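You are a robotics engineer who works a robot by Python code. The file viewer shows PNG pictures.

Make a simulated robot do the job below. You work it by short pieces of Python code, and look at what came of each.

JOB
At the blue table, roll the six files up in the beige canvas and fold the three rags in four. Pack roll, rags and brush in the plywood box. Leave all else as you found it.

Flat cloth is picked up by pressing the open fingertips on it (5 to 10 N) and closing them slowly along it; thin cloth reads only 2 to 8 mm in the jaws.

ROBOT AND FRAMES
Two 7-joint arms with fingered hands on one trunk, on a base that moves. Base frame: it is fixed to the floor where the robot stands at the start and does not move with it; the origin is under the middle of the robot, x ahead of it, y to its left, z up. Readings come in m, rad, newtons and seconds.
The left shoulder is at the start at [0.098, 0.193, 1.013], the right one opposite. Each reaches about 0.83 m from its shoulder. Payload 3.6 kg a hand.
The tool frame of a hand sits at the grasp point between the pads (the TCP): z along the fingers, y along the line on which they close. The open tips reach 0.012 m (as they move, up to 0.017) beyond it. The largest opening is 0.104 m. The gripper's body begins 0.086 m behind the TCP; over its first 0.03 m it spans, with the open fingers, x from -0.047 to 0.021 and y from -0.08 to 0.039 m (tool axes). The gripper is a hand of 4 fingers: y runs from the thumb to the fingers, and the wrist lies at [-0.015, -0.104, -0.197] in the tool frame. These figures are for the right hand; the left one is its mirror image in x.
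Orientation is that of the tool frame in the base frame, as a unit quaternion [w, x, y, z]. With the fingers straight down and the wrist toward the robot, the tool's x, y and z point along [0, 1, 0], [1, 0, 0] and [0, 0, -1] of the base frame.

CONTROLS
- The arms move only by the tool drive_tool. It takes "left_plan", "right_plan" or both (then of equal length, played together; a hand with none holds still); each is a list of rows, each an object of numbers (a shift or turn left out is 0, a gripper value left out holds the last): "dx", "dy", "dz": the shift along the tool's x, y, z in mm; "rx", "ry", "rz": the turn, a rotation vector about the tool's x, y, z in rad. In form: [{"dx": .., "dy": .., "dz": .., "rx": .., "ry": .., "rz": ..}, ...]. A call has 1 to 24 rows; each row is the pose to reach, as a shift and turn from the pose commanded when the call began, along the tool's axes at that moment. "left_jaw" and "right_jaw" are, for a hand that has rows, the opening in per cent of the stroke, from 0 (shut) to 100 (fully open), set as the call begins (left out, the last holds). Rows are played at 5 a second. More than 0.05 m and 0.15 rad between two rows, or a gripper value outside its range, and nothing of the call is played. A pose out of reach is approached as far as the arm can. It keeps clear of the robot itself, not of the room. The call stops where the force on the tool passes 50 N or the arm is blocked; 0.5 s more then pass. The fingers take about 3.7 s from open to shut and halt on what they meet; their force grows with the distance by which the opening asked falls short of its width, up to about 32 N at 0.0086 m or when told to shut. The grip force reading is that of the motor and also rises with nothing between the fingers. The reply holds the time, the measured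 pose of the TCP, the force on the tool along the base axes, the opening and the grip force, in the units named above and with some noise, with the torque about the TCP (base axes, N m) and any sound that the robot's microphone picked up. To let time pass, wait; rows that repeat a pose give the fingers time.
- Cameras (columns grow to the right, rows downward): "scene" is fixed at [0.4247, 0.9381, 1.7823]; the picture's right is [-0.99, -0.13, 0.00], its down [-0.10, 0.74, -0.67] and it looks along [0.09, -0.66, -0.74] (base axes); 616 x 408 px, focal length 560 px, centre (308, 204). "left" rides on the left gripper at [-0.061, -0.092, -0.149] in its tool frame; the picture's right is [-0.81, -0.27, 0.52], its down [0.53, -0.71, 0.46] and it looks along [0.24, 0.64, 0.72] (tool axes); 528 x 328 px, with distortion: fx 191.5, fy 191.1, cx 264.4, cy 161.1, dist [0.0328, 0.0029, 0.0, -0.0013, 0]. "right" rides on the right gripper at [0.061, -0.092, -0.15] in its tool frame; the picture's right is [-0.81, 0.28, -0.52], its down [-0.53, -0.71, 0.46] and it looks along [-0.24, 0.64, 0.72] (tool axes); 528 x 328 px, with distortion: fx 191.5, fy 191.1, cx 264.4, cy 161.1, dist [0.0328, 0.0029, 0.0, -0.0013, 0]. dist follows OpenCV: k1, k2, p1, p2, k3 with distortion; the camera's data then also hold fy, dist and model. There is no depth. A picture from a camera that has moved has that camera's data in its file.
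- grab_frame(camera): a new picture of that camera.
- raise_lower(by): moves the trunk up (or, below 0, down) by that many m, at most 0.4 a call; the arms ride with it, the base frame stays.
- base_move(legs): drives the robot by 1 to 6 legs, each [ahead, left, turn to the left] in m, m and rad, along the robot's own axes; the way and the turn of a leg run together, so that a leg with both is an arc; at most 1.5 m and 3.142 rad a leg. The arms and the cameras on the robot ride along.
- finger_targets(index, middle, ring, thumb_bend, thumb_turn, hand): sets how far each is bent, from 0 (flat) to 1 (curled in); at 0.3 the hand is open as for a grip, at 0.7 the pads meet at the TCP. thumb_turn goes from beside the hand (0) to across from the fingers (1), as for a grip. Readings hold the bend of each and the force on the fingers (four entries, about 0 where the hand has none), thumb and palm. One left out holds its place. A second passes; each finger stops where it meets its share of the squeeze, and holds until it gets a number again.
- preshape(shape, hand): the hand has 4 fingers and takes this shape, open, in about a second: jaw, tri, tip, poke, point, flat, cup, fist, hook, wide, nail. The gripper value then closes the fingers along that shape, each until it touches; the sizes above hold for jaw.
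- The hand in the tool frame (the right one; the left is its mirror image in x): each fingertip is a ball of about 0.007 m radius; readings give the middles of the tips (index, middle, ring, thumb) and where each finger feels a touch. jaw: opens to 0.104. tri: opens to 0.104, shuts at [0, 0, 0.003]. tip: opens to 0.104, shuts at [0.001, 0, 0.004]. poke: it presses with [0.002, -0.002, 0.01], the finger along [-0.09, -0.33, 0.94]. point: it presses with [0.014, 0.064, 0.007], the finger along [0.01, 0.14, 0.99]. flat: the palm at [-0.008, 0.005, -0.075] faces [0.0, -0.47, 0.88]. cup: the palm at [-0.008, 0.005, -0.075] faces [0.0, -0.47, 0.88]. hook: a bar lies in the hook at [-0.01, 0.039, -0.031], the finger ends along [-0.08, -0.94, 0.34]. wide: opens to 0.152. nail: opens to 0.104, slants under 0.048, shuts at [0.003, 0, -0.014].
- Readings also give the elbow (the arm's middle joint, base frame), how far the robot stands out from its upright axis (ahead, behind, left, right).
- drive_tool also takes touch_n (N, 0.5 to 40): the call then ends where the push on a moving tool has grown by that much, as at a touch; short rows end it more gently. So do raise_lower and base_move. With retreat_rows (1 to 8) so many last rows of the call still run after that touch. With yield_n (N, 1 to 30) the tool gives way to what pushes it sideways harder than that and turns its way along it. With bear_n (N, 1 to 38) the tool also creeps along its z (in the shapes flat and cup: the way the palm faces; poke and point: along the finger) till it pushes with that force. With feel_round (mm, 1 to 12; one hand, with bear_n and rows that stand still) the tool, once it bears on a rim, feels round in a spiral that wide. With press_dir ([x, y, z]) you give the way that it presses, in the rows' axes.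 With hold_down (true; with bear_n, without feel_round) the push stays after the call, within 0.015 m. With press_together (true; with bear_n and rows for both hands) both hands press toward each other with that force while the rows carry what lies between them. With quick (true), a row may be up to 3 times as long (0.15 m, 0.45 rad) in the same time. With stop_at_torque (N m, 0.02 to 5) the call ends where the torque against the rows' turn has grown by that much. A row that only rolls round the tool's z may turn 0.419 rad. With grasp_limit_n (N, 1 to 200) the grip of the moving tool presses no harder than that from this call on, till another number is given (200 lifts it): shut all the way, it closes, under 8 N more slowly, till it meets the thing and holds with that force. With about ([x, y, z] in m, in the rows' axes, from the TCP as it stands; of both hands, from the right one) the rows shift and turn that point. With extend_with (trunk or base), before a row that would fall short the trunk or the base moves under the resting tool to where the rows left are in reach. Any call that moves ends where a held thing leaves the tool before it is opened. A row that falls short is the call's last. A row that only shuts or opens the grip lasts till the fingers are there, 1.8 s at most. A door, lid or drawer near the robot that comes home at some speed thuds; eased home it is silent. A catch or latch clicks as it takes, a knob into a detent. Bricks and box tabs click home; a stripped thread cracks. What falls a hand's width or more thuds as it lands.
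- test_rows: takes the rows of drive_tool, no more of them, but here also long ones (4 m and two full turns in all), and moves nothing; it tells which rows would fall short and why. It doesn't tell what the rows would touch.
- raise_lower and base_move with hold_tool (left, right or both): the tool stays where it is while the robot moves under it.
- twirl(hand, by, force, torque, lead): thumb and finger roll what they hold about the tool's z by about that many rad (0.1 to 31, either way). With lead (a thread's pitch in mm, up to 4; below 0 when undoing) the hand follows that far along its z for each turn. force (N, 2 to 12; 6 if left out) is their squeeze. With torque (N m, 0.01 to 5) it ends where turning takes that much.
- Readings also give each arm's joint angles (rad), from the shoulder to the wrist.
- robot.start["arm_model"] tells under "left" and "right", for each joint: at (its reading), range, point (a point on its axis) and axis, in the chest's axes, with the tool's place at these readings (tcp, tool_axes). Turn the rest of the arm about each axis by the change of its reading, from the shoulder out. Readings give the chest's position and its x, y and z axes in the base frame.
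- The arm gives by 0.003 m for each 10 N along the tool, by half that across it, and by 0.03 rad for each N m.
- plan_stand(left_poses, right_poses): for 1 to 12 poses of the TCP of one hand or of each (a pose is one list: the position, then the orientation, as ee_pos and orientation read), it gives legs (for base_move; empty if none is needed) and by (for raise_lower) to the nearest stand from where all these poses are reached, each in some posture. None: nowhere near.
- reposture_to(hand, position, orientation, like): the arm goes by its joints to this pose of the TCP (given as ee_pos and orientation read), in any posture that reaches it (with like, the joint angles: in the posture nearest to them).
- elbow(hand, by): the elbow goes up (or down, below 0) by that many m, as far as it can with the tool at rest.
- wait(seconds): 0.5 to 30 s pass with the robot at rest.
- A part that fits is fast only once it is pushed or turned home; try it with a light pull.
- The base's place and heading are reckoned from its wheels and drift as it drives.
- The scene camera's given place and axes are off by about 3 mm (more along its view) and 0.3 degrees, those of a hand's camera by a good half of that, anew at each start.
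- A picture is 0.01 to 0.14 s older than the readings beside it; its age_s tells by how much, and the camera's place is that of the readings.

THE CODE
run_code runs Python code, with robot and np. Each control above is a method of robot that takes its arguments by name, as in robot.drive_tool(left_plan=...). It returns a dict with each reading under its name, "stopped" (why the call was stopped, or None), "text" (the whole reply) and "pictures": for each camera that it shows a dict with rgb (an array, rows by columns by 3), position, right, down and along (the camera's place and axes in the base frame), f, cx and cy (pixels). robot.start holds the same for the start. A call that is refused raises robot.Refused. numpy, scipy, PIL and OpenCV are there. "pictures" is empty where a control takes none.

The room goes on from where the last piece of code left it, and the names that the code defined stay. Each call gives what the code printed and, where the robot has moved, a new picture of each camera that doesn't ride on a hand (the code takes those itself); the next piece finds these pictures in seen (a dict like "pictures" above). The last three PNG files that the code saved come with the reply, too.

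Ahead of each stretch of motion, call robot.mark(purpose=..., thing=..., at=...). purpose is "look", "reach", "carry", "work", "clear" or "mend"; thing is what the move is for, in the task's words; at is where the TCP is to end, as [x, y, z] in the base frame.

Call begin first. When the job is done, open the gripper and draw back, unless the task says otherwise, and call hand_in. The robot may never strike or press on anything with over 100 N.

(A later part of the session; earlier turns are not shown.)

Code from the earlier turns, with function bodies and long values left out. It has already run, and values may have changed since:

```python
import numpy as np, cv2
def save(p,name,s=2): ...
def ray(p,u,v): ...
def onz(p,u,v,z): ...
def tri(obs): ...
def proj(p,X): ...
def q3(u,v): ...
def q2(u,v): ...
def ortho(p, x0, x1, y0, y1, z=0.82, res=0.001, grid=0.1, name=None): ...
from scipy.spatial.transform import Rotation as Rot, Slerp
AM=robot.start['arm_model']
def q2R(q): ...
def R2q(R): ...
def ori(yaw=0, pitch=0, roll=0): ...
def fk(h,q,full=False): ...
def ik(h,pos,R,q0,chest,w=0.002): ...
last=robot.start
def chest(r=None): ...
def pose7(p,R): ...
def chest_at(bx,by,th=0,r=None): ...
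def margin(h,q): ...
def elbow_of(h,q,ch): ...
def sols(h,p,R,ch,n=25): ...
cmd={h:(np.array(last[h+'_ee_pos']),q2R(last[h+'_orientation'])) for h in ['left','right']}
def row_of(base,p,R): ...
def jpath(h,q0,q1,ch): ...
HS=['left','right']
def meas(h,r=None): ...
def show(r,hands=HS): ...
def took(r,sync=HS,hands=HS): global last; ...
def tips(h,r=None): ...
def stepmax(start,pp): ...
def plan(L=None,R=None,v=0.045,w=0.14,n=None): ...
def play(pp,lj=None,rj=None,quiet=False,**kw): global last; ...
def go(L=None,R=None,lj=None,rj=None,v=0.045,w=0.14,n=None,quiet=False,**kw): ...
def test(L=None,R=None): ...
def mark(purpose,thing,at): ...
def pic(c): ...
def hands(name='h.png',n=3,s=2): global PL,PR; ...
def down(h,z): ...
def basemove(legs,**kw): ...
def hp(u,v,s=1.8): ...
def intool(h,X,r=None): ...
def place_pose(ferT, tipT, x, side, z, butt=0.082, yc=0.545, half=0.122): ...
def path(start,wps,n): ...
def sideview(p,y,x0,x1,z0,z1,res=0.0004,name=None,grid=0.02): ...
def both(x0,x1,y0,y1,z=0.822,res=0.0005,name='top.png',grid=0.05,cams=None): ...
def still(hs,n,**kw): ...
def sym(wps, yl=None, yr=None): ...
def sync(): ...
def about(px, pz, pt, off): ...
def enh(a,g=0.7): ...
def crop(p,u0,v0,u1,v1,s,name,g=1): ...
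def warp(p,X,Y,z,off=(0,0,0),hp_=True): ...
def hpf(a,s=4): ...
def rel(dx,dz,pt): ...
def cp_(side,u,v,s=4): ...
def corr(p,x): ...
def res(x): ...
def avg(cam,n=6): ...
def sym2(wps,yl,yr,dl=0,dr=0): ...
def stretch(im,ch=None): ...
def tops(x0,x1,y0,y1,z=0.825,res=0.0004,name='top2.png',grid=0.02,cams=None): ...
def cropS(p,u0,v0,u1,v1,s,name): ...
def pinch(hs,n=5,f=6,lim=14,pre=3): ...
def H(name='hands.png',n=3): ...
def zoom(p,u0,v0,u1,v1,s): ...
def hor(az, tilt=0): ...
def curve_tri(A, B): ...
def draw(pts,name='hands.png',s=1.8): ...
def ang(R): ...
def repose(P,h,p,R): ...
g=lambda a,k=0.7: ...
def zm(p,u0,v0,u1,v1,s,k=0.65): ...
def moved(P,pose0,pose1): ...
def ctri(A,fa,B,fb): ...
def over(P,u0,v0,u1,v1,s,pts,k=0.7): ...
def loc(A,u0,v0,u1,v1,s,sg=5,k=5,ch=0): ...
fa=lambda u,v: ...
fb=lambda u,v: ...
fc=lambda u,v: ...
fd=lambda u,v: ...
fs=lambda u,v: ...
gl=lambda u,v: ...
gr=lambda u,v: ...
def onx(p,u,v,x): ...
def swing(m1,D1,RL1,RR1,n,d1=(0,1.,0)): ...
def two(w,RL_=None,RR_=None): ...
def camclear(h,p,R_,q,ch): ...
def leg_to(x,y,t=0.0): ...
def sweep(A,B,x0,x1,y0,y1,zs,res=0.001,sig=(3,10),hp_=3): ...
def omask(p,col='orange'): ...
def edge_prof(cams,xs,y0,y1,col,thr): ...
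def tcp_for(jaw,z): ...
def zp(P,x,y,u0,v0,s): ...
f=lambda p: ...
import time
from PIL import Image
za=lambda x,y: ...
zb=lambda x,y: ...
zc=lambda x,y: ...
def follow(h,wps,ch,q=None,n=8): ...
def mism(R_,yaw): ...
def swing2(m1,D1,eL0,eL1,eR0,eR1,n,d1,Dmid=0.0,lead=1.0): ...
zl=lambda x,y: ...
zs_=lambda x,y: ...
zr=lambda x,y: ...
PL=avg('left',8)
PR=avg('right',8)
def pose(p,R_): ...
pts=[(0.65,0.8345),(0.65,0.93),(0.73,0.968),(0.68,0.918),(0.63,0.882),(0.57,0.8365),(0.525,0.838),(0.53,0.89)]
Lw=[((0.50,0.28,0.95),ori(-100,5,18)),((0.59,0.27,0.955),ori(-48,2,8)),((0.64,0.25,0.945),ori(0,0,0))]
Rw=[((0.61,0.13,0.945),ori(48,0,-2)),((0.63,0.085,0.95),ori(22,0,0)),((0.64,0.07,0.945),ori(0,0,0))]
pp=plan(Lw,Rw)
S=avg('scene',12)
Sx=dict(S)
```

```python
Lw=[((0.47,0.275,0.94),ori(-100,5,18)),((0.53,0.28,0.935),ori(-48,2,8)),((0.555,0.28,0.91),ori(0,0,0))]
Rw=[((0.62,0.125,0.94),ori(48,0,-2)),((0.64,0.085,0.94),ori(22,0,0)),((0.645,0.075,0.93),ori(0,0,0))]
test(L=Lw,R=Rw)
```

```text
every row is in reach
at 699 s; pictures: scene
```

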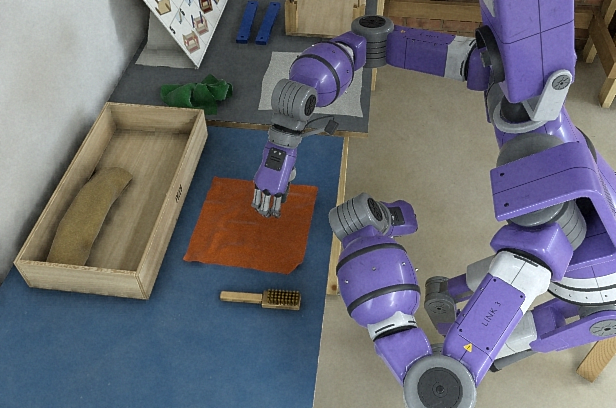

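```python
H(n=8)
uv,_=proj(PR,np.array([[0.545,0.277,0.825]]));u,v=uv[0].astype(int);print(u,v)
uv,_=proj(Sx,np.array([[0.545,0.277,0.825]]));us,vs=uv[0].astype(int)
Image.fromarray(np.hstack([zm(PR,u-30,v-30,u+30,v+30,14,0.6),zm(S,us-20,vs-20,us+20,vs+20,21,0.7)]).astype(np.uint8)).save('z.png')
```

```text
205 150
at 699 s; pictures: hands.png, z.png
```

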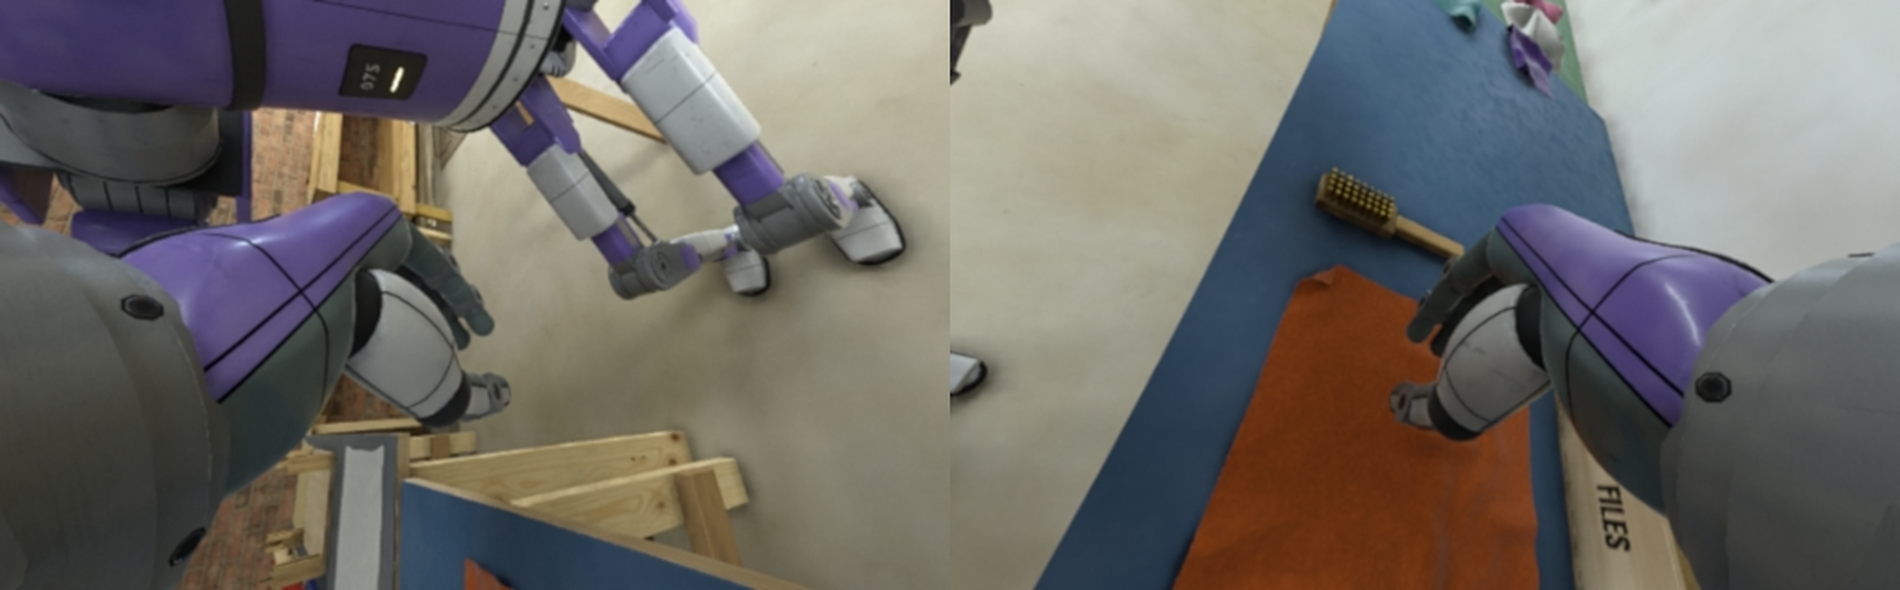

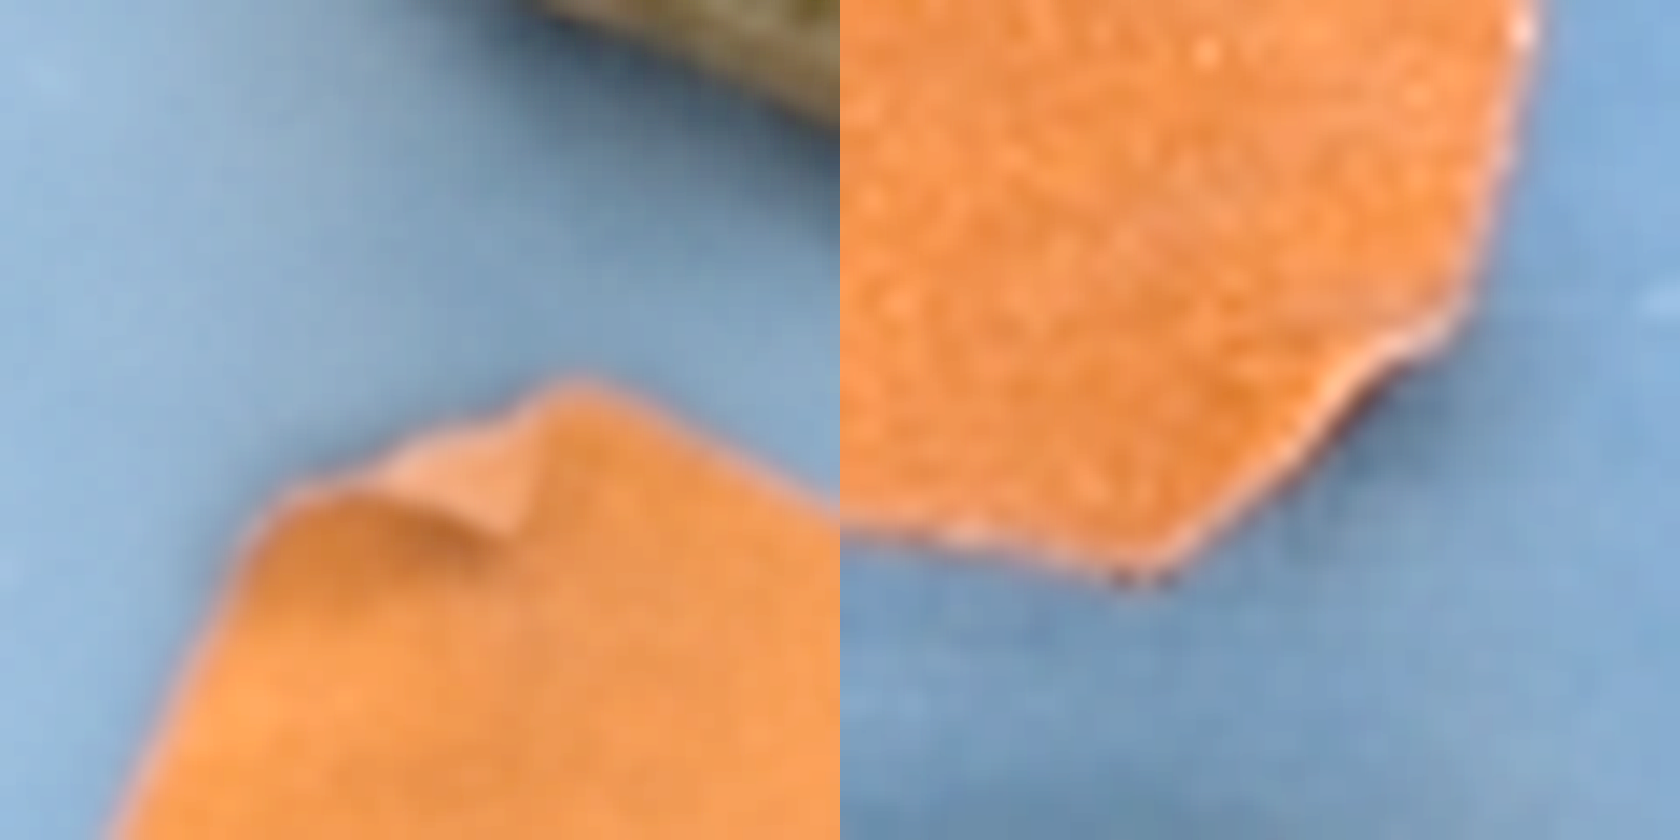

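```python
Image.fromarray(np.hstack([np.array(ortho(p,0.49,0.83,0.0,0.40,z=0.823,res=0.00045,grid=0.02)) for p in (PR,Sx)])).save('s0.png')
print(tri([zp(PR,512,538,u-30,v-30,14),zp(Sx,1385-840,345,us-20,vs-20,21)]))
```

```text
(array([0.5453, 0.2665, 0.8295]), [0.0087, 0.0087])
at 699 s; pictures: s0.png
```

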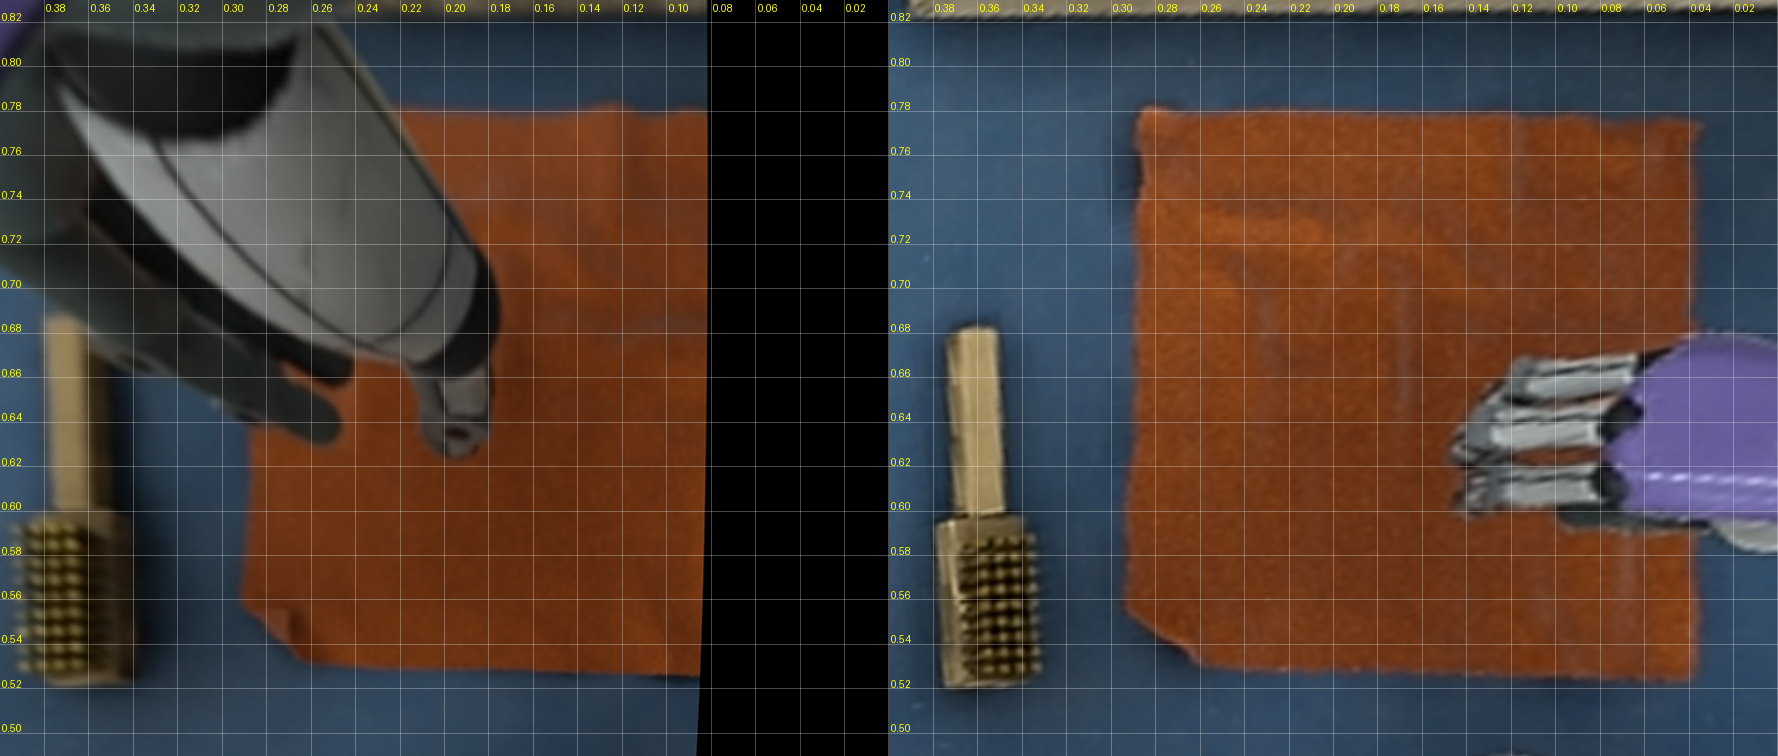

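```python
sync()
Rw_=ori(-38,-12,0);off=Rw_@np.array([0.0025,0.031,0.004])
p0=np.array([0.571,0.246,0.8302])-off;p1=np.array([0.527,0.299,0.8298])-off
Lw=[((0.45,0.26,0.935),ori(-105,0,18)),(p0+[-0.015,0.005,0.07],ori(-58,-8,5)),(p0+[0,0,0.02],Rw_),(p0,Rw_)]
Rw=[((0.625,0.125,0.925),ori(46,0,-2)),((0.648,0.085,0.90),ori(15,0,0)),((0.652,0.075,0.855),ori(0,-0.5,0)),((0.652,0.075,0.8345),ori(0,-0.5,0))]
test(L=Lw+[(p1,Rw_)],R=Rw+Rw[-1:])
pp=plan(Lw,Rw,v=0.03);print(p0,p1,[round(float(np.linalg.norm(a[0]-b[0])),3) for a,b in zip(pp['left'],pp['right'])])
```

```text
every row is in reach
[0.5462 0.2622 0.8406] [0.5022 0.3152 0.8402] [0.224, 0.223, 0.223, 0.224, 0.225, 0.225, 0.225, 0.225, 0.224, 0.222, 0.221, 0.22, 0.219, 0.22, 0.218, 0.216, 0.215, 0.215]
at 699 s; pictures: scene
```

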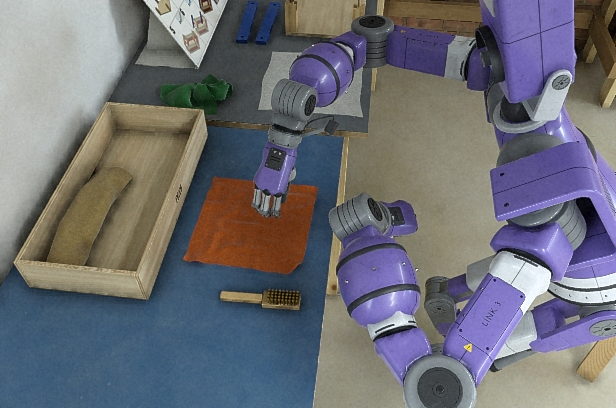

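```python
p1=np.array([0.530,0.295,0.8298])-off
mark('mend','orange rag',p1)
go(L=Lw[:3],R=Rw[:3],v=0.035,lj=45,rj=45,quiet=True)
go(L=Lw[3:],R=Rw[3:],n=3,quiet=True)
cL=cmd['left']
r=still(['right'],3,bear_n=6,hold_down=True)
r=go(L=[(p1,Rw_)],v=0.008)
print(last['right_ft_force'],last['left_fingertips'])
H(n=3)
```

```text
t 705.3 stopped: None
  right [0.6528 0.0754 0.8319] ypr [ 0.  -0.   0.2] F [-0.2, -0.5, 5.5] w 0.0466 gf 0.1 ff [0.0, 0.0, 0.0, 0.1, 0.0, 0.0] q [ 1.81  0.62 -1.51  1.76  0.7  -1.27  1.26]
   right joints allow a turn about the tool's z of: [2.094, -2.269] | stops so far: 1
t 707.8 stopped: None
  left [0.505  0.3108 0.84  ] ypr [-38.  -11.9  -0.1] F [0.5, 0.0, 0.1] w 0.0437 gf 0.1 ff [0.0, 0.0, 0.1, 0.0, 0.1, 0.1] q [ 1.52  1.01 -1.16  2.17  1.09 -1.26  0.44]
   left joints allow a turn about the tool's z of: [3.491, -2.269] | stops so far: 1
[-0.7, -0.7, 6.5] [[-0.0054, 0.0304, 0.0046], [0.0112, 0.0295, 0.0032], [0.0274, 0.0305, 0.0008], [-0.0006, -0.0307, 0.0029]]
at 708 s; pictures: scene, hands.png
```

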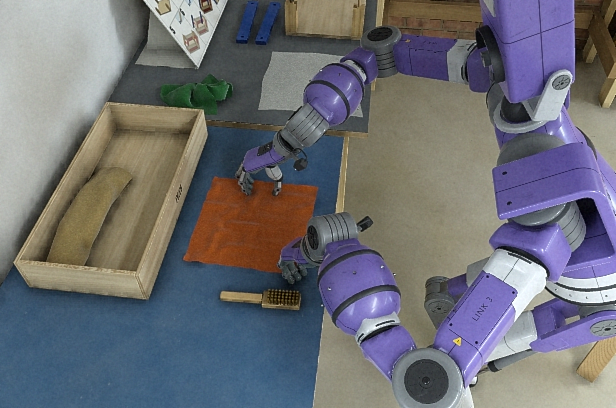

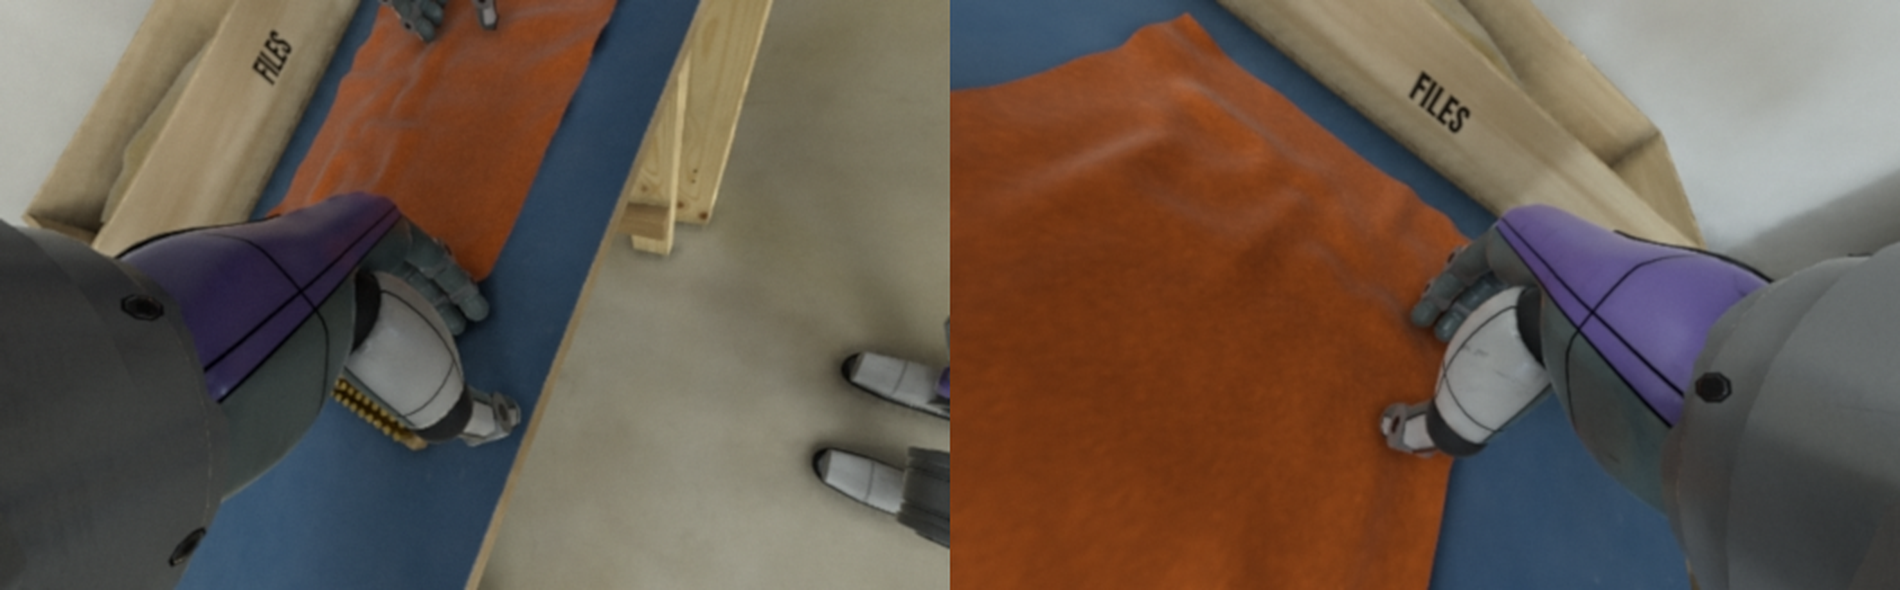

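```python
mark('reach','orange rag',(0.656,0.2495,0.8345))
go(L=[(p1+[-0.002,0.002,0.02],Rw_),((0.56,0.285,0.885),ori(-22,-6,0)),((0.645,0.252,0.868),ori(0,-0.5,0)),((0.656,0.2495,0.8345),ori(0,-0.5,0))],v=0.025)
H(n=5);S=avg('scene',8)
Image.fromarray(np.hstack([zm(S,260,230,330,300,12,0.7)]).astype(np.uint8)).save('z.png')
```

```text
t 711.2 stopped: None
  left [0.656  0.2502 0.8347] ypr [-0.  -0.5 -0.2] F [0.1, -0.1, 0.2] w 0.0437 gf 0.1 ff [0.0, 0.0, 0.0, 0.1, 0.1, 0.0] q [ 1.59  0.58 -1.2   1.75  0.61 -1.38  1.07]
   left joints allow a turn about the tool's z of: [2.269, -2.094] | stops so far: 1
at 711 s; pictures: scene, hands.png, z.png
```

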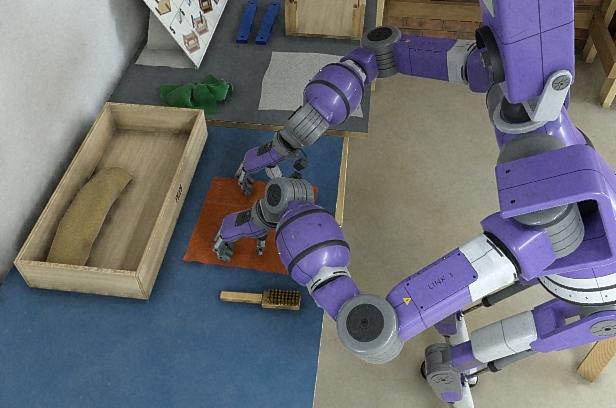

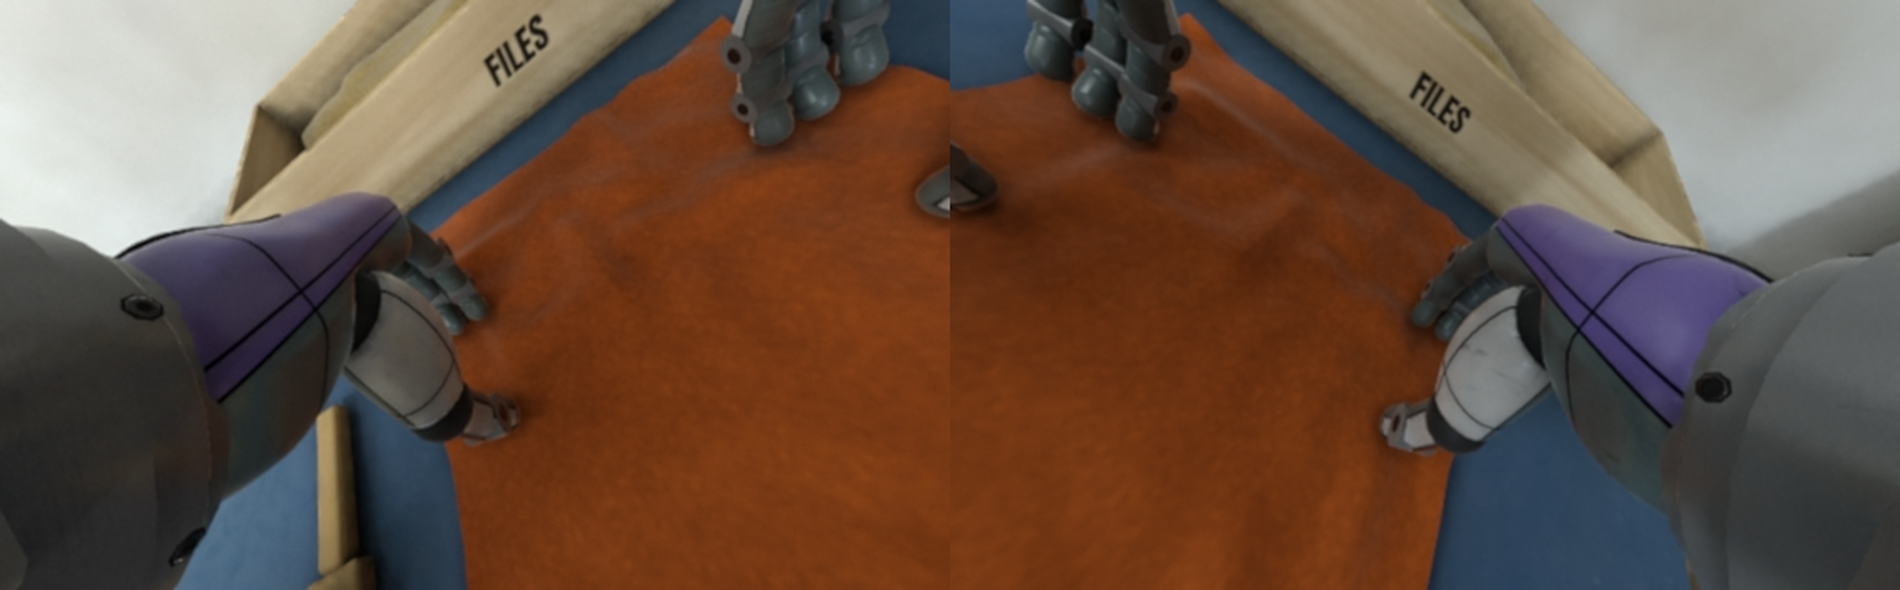

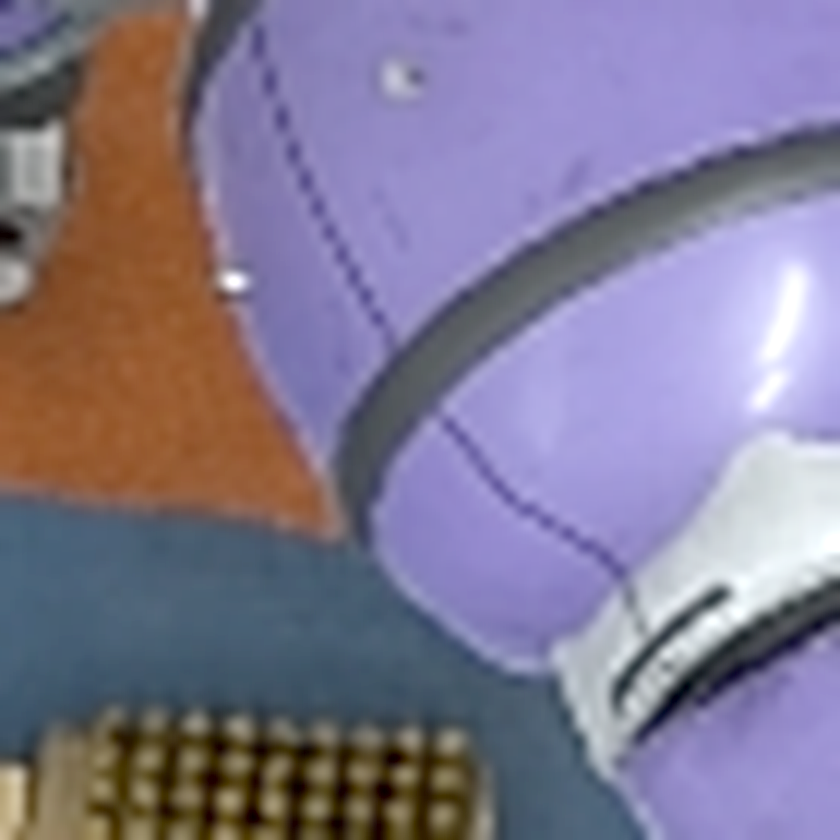

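```python
sync()
cmd['right']=(np.array([0.6525,0.0752,meas('right')[0][2]]),ori(0,-0.5));cmd['right']=meas('right')
r=still(HS,3,bear_n=7)
mark('work','orange rag',[0.656,0.25,0.833])
for k in range(3):
    r=still(HS,8,bear_n=7,grasp_limit_n=28,lj=0,rj=0)
    if not r['stopped']: break
print(last['left_fingertips'],last['right_fingertips'])
H()
```

```text
t 712.3 stopped: None
  left [0.6577 0.25   0.8324] ypr [ 0.  -0.  -0.3] F [-0.3, 0.3, 6.9] w 0.0455 gf 0.1 ff [0.1, 0.0, 0.1, 0.0, 0.2, 0.0] q [ 1.58  0.58 -1.2   1.74  0.6  -1.37  1.07]
  right [0.6524 0.0753 0.8321] ypr [ 0.2 -0.1  0.1] F [1.5, 0.6, 6.4] w 0.0462 gf 0.1 ff [0.0, 0.0, 0.0, 0.0, 0.1, 0.0] q [ 1.81  0.62 -1.51  1.76  0.7  -1.27  1.26]
   left joints allow a turn about the tool's z of: [2.269, -2.094] | right joints allow a turn about the tool's z of: [2.094, -2.269] | stops so far: 1
t 716.4 stopped: None
  left [0.6574 0.2489 0.8328] ypr [-0.  -0.2 -0.4] F [1.6, -0.8, 7.1] w 0.0 gf 27.9 ff [0.0, 0.0, 0.1, 0.0, 0.0, 0.1] q [ 1.58  0.58 -1.2   1.74  0.6  -1.37  1.07]
  right [0.6524 0.0757 0.8326] ypr [ 0.2 -0.2  0.1] F [1.2, 1.4, 6.4] w 0.0 gf 28.3 ff [0.1, 0.0, 0.0, 0.0, 0.0, 0.0] q [ 1.81  0.62 -1.51  1.76  0.7  -1.27  1.26]
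   left joints allow a turn about the tool's z of: [2.269, -2.094] | right joints allow a turn about the tool's z of: [2.094, -2.269] | stops so far: 1
[[-0.0068, 0.003, 0.0041], [0.0086, 0.0012, 0.0047], [0.0282, -0.001, 0.0004], [0.0, -0.0079, 0.0034]] [[0.0057, 0.0014, 0.0036], [-0.0094, 0.0022, 0.0035], [-0.0284, -0.0009, -0.0011], [-0.0006, -0.0089, 0.0041]]
at 717 s; pictures: scene, hands.png
```

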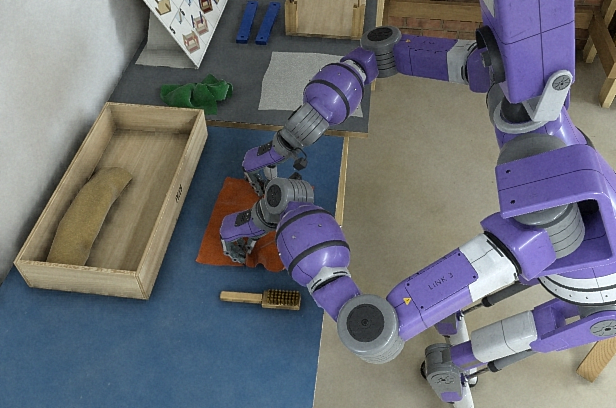

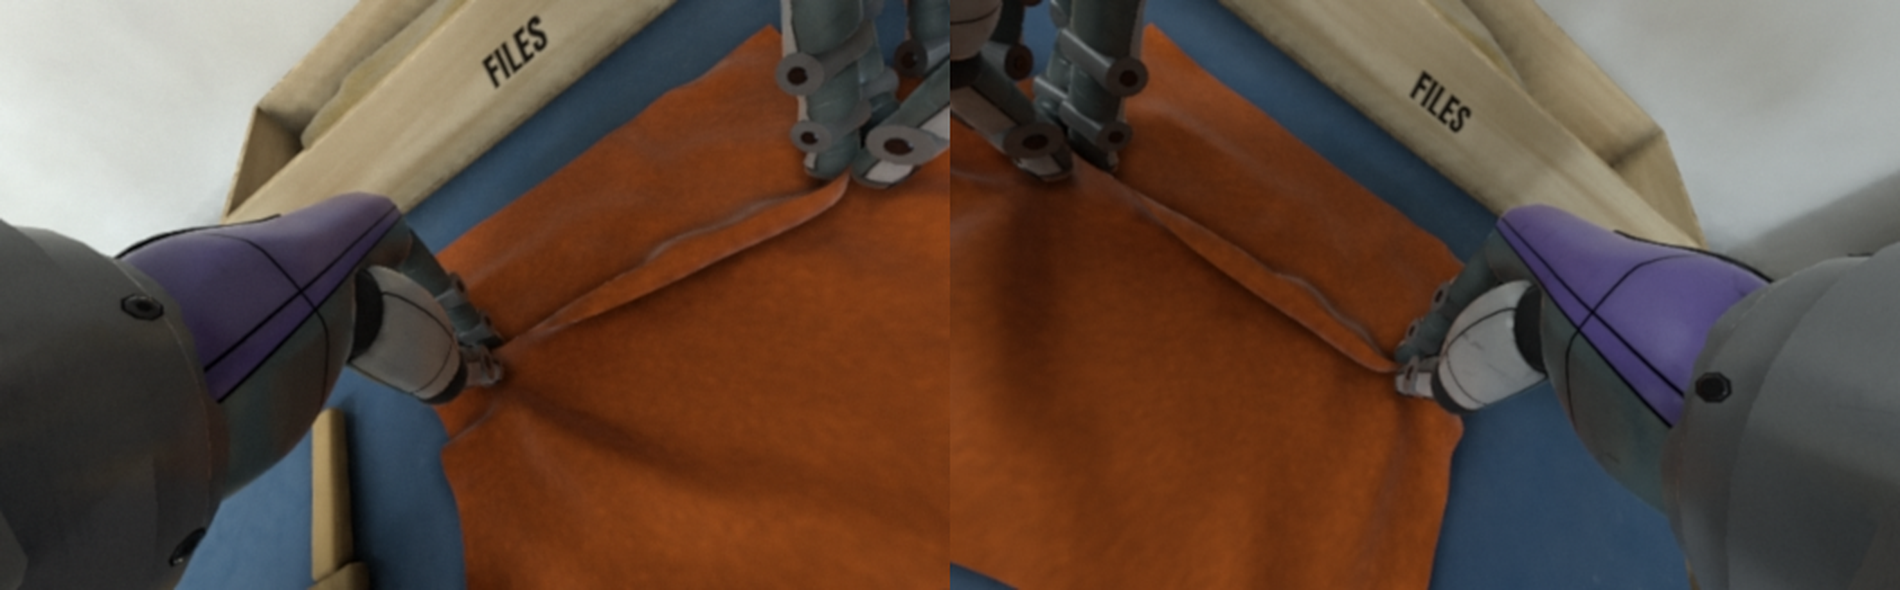

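```python
yl,yr=0.2495,0.0755
mark('work','orange rag',[0.745,yl,0.968])
r=go(L=[((0.657,yl,0.87),ori(0,0)),((0.68,yl,0.955),ori(0,0)),((0.745,yl,0.968),ori(0,0))],R=[((0.653,yr,0.87),ori(0,0)),((0.68,yr,0.955),ori(0,0)),((0.745,yr,0.968),ori(0,0))],v=0.02)
sync();time.sleep(2);H(n=4);S=avg('scene',6)
Image.fromarray(zm(S,160,140,300,290,6,0.7).astype(np.uint8)).save('z.png')
test(**sym2([(0.725,0.945,0),(0.675,0.918,0),(0.625,0.882,0),(0.58,0.845,0),(0.565,0.8365,0),(0.515,0.845,0),(0.515,0.87,0)],yl,yr))
```

```text
t 719.4 stopped: None
  left [0.7446 0.2495 0.9631] ypr [ 0.  -0.2  0.2] F [0.5, -0.1, 0.1] w 0.0 gf 28.0 ff [0.1, 0.1, 0.1, 0.1, 0.0, 0.0] q [ 1.87  0.4  -1.09  1.35  0.79 -1.45  0.79]
  right [0.7448 0.075  0.9634] ypr [-0.4 -0.2  0.1] F [0.5, 0.3, -0.3] w 0.0 gf 28.5 ff [0.0, 0.1, 0.0, 0.0, 0.0, 0.0] q [ 2.05  0.45 -1.38  1.35  0.98 -1.32  0.93]
   left joints allow a turn about the tool's z of: [1.396, -1.047] | right joints allow a turn about the tool's z of: [1.222, -1.396] | stops so far: 1
every row is in reach
at 720 s; pictures: scene, hands.png, z.png
```

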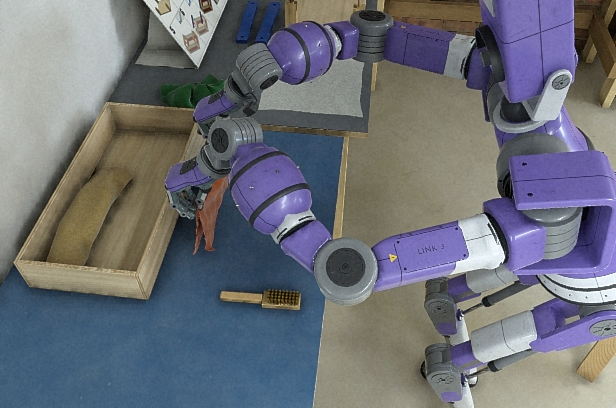

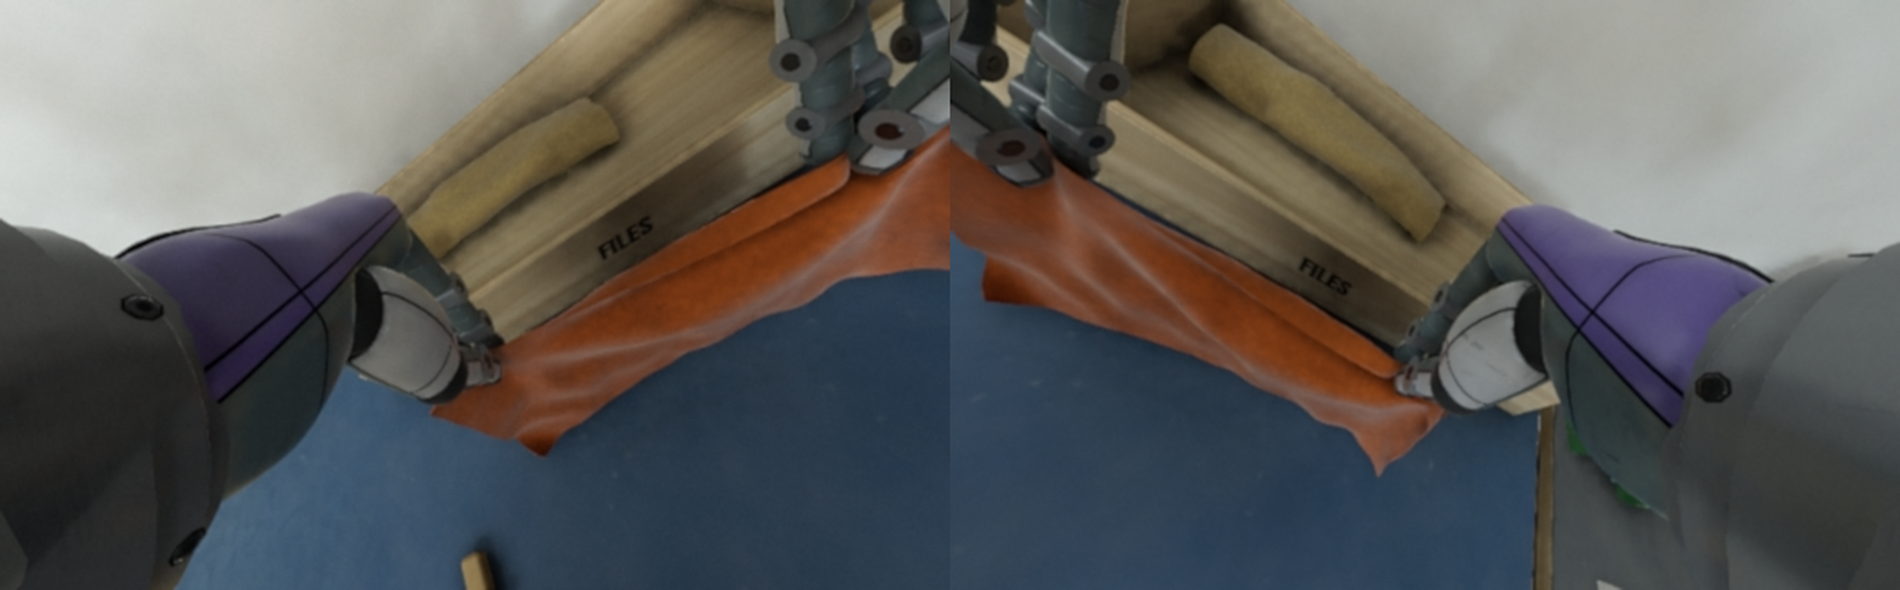

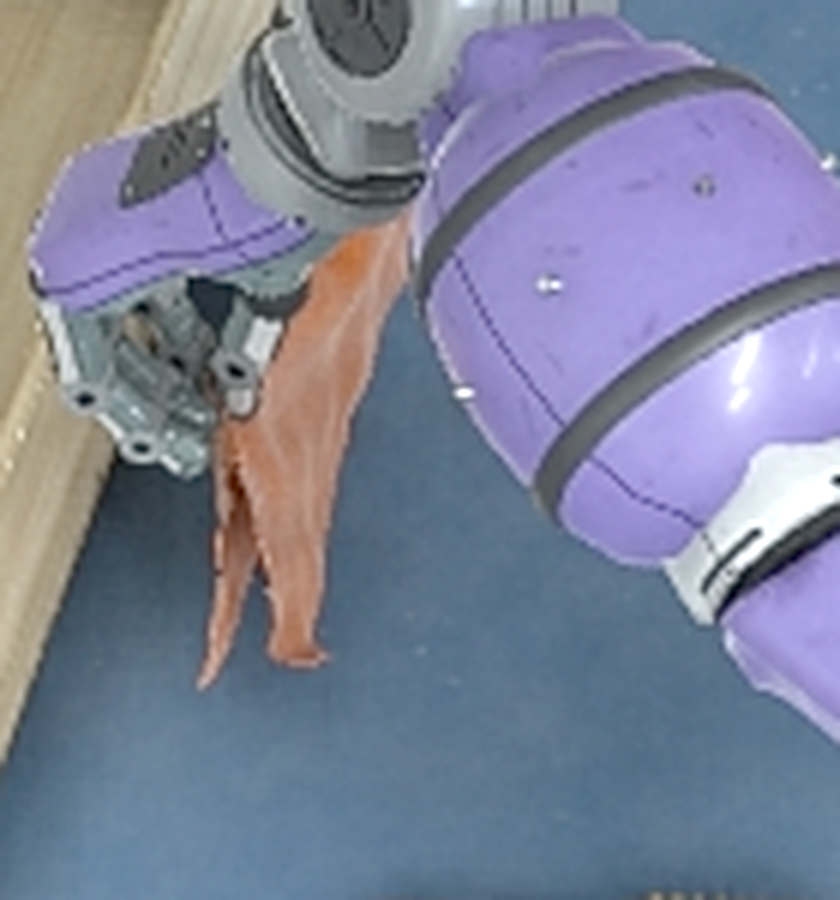

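```python
mark('work','orange rag',[0.565,yl,0.837])
r=go(**sym2([(0.725,0.945,0),(0.675,0.918,0),(0.625,0.882,0),(0.58,0.845,0),(0.565,0.8365,0)],yl,yr),v=0.02)
H(n=4);tops(0.50,0.76,-0.01,0.33,0.823,0.0004)
```

```text
t 724.0 stopped: None
  left [0.5656 0.2499 0.8366] ypr [ 0.  -0.1  0.2] F [0.8, -0.6, 0.1] w 0.0 gf 28.1 ff [0.0, 0.1, 0.1, 0.1, 0.1, 0.1] q [ 1.5   0.7  -1.22  2.12  0.53 -1.56  1.25]
  right [0.5661 0.0742 0.8367] ypr [ 0.1 -0.1  0.1] F [0.6, 0.6, -0.1] w 0.0 gf 27.8 ff [0.1, 0.0, 0.0, 0.1, 0.0, 0.0] q [ 1.75  0.73 -1.52  2.12  0.62 -1.45  1.44]
   left joints allow a turn about the tool's z of: [4.014, -1.745] | right joints allow a turn about the tool's z of: [1.745, -4.014] | stops so far: 1
at 724 s; pictures: scene, hands.png, top2.png
```

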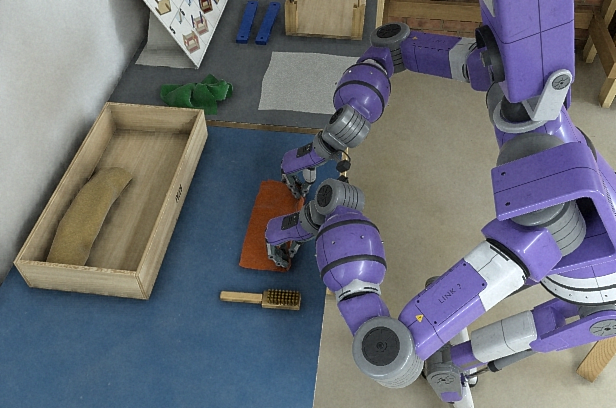

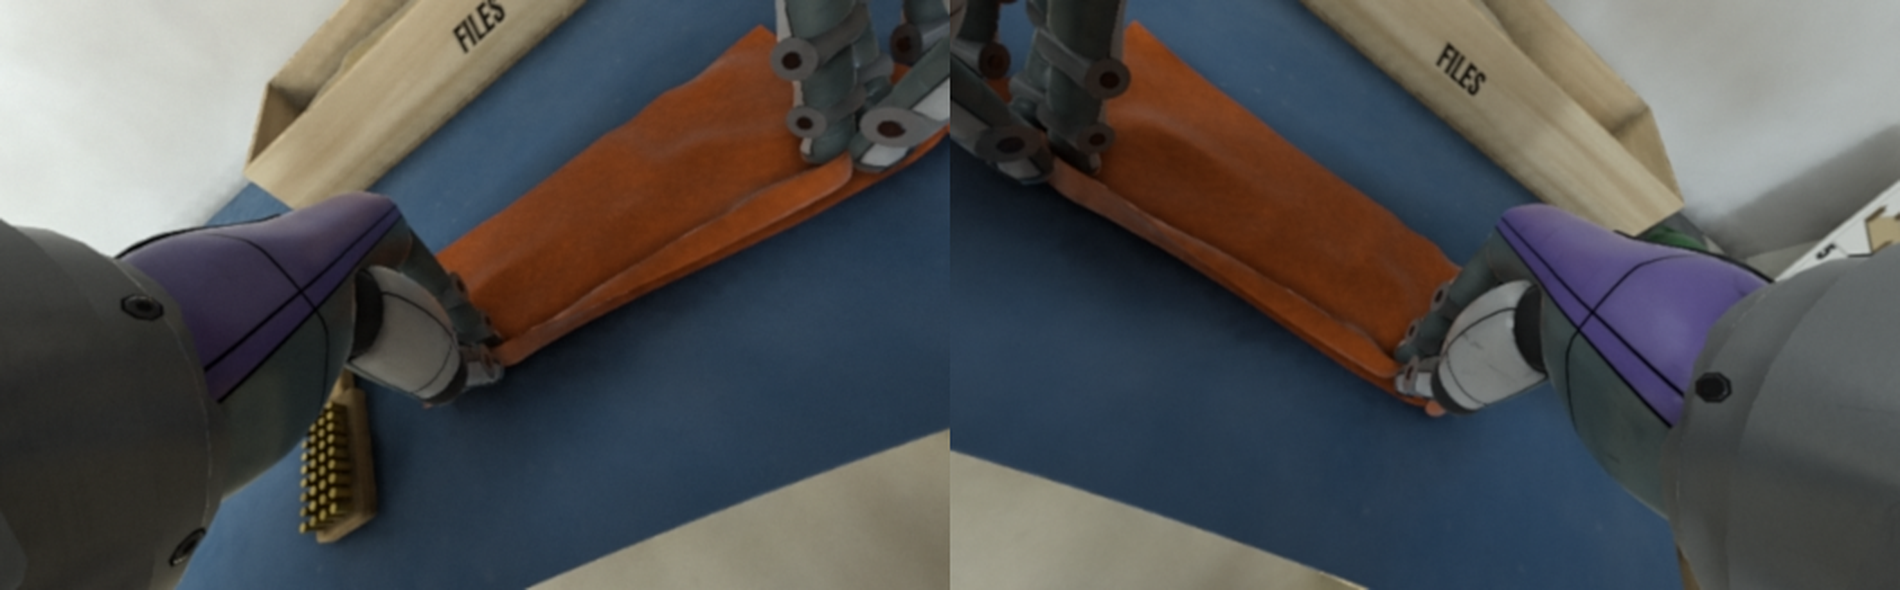

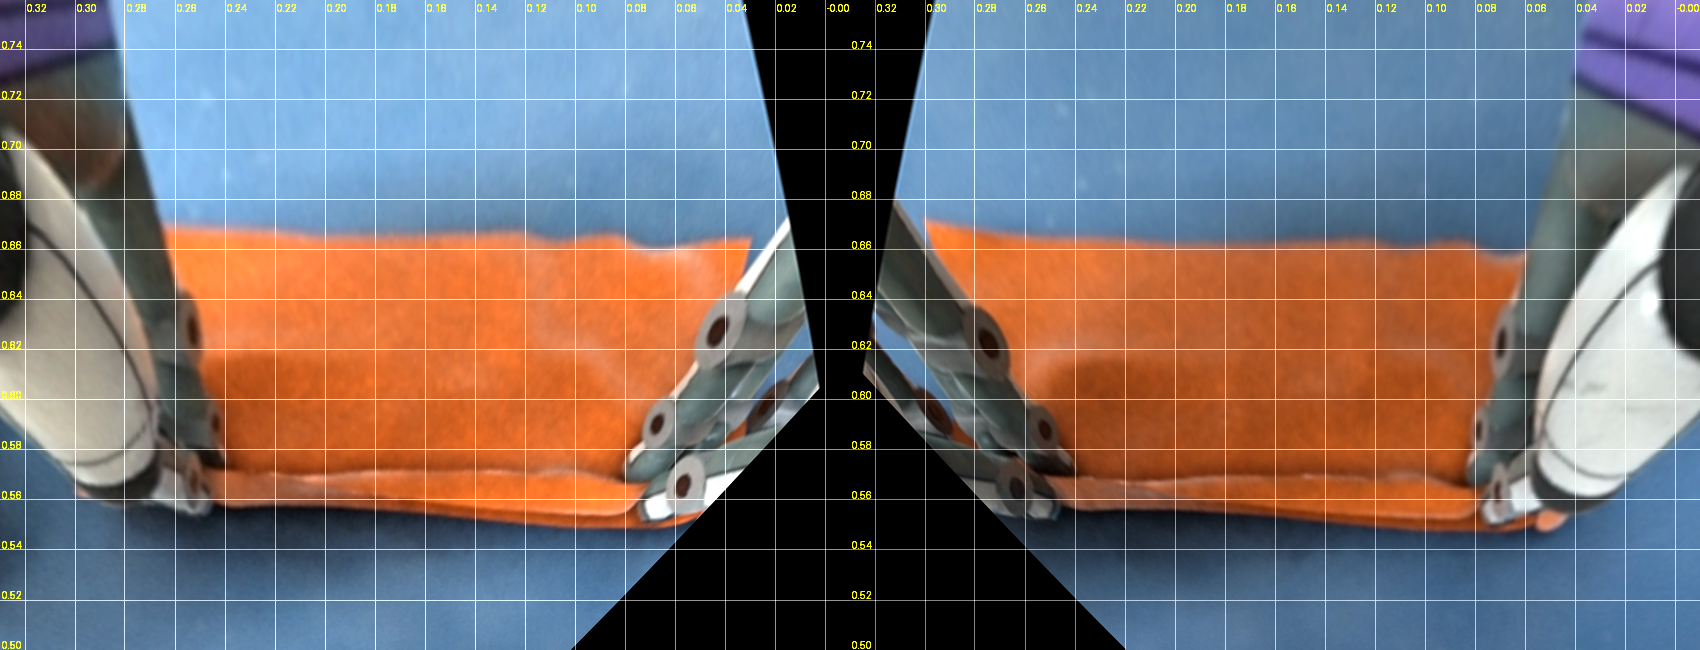

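```python
mark('clear','orange rag',[0.52,yl,0.90])
r=go(**sym2([(0.545,0.8365,0)],yl,yr),n=5,lj=38,rj=38,quiet=True)
r=go(**sym2([(0.522,0.8365,0),(0.515,0.845,0),(0.515,0.87,0)],yl,yr),v=0.012,quiet=True)
r=go(L=[((0.53,0.30,0.93),ori(-10,3)),((0.54,0.38,0.96),ori(-20,5))],R=[((0.51,0.10,0.915),ori(35,0)),((0.49,0.13,0.93),ori(75,0))],rj=50)
H(n=5);S=avg('scene',10);Sx=dict(S);Sx['position']=np.array(S['position'])+[0.002,0.011,0]
Image.fromarray(np.hstack([np.array(stretch(ortho(p,0.48,0.72,0.0,0.33,z=0.824,res=0.0004,grid=0.02))) for p in (PL,Sx)])).save('s0.png')
```

```text
t 730.1 stopped: None
  left [0.5402 0.3797 0.96  ] ypr [-19.8   4.9  -0.2] F [0.1, -0.2, -0.4] w 0.0403 gf 0.1 ff [0.1, 0.1, 0.0, 0.1, 0.1, 0.0] q [ 1.56  1.3  -0.92  2.3   1.13 -1.15  0.65]
  right [0.4911 0.1287 0.9302] ypr [75.3 -0.1 -0.2] F [0.7, 0.1, 0.0] w 0.0503 gf 0.0 ff [0.0, 0.0, 0.0, 0.0, 0.0, 0.0] q [ 1.96  0.84 -1.42  2.15  1.51 -1.01 -0.01]
   left joints allow a turn about the tool's z of: [3.665, -2.094] | right joints allow a turn about the tool's z of: [2.618, -3.142] | stops so far: 1
at 730 s; pictures: scene, hands.png, s0.png
```

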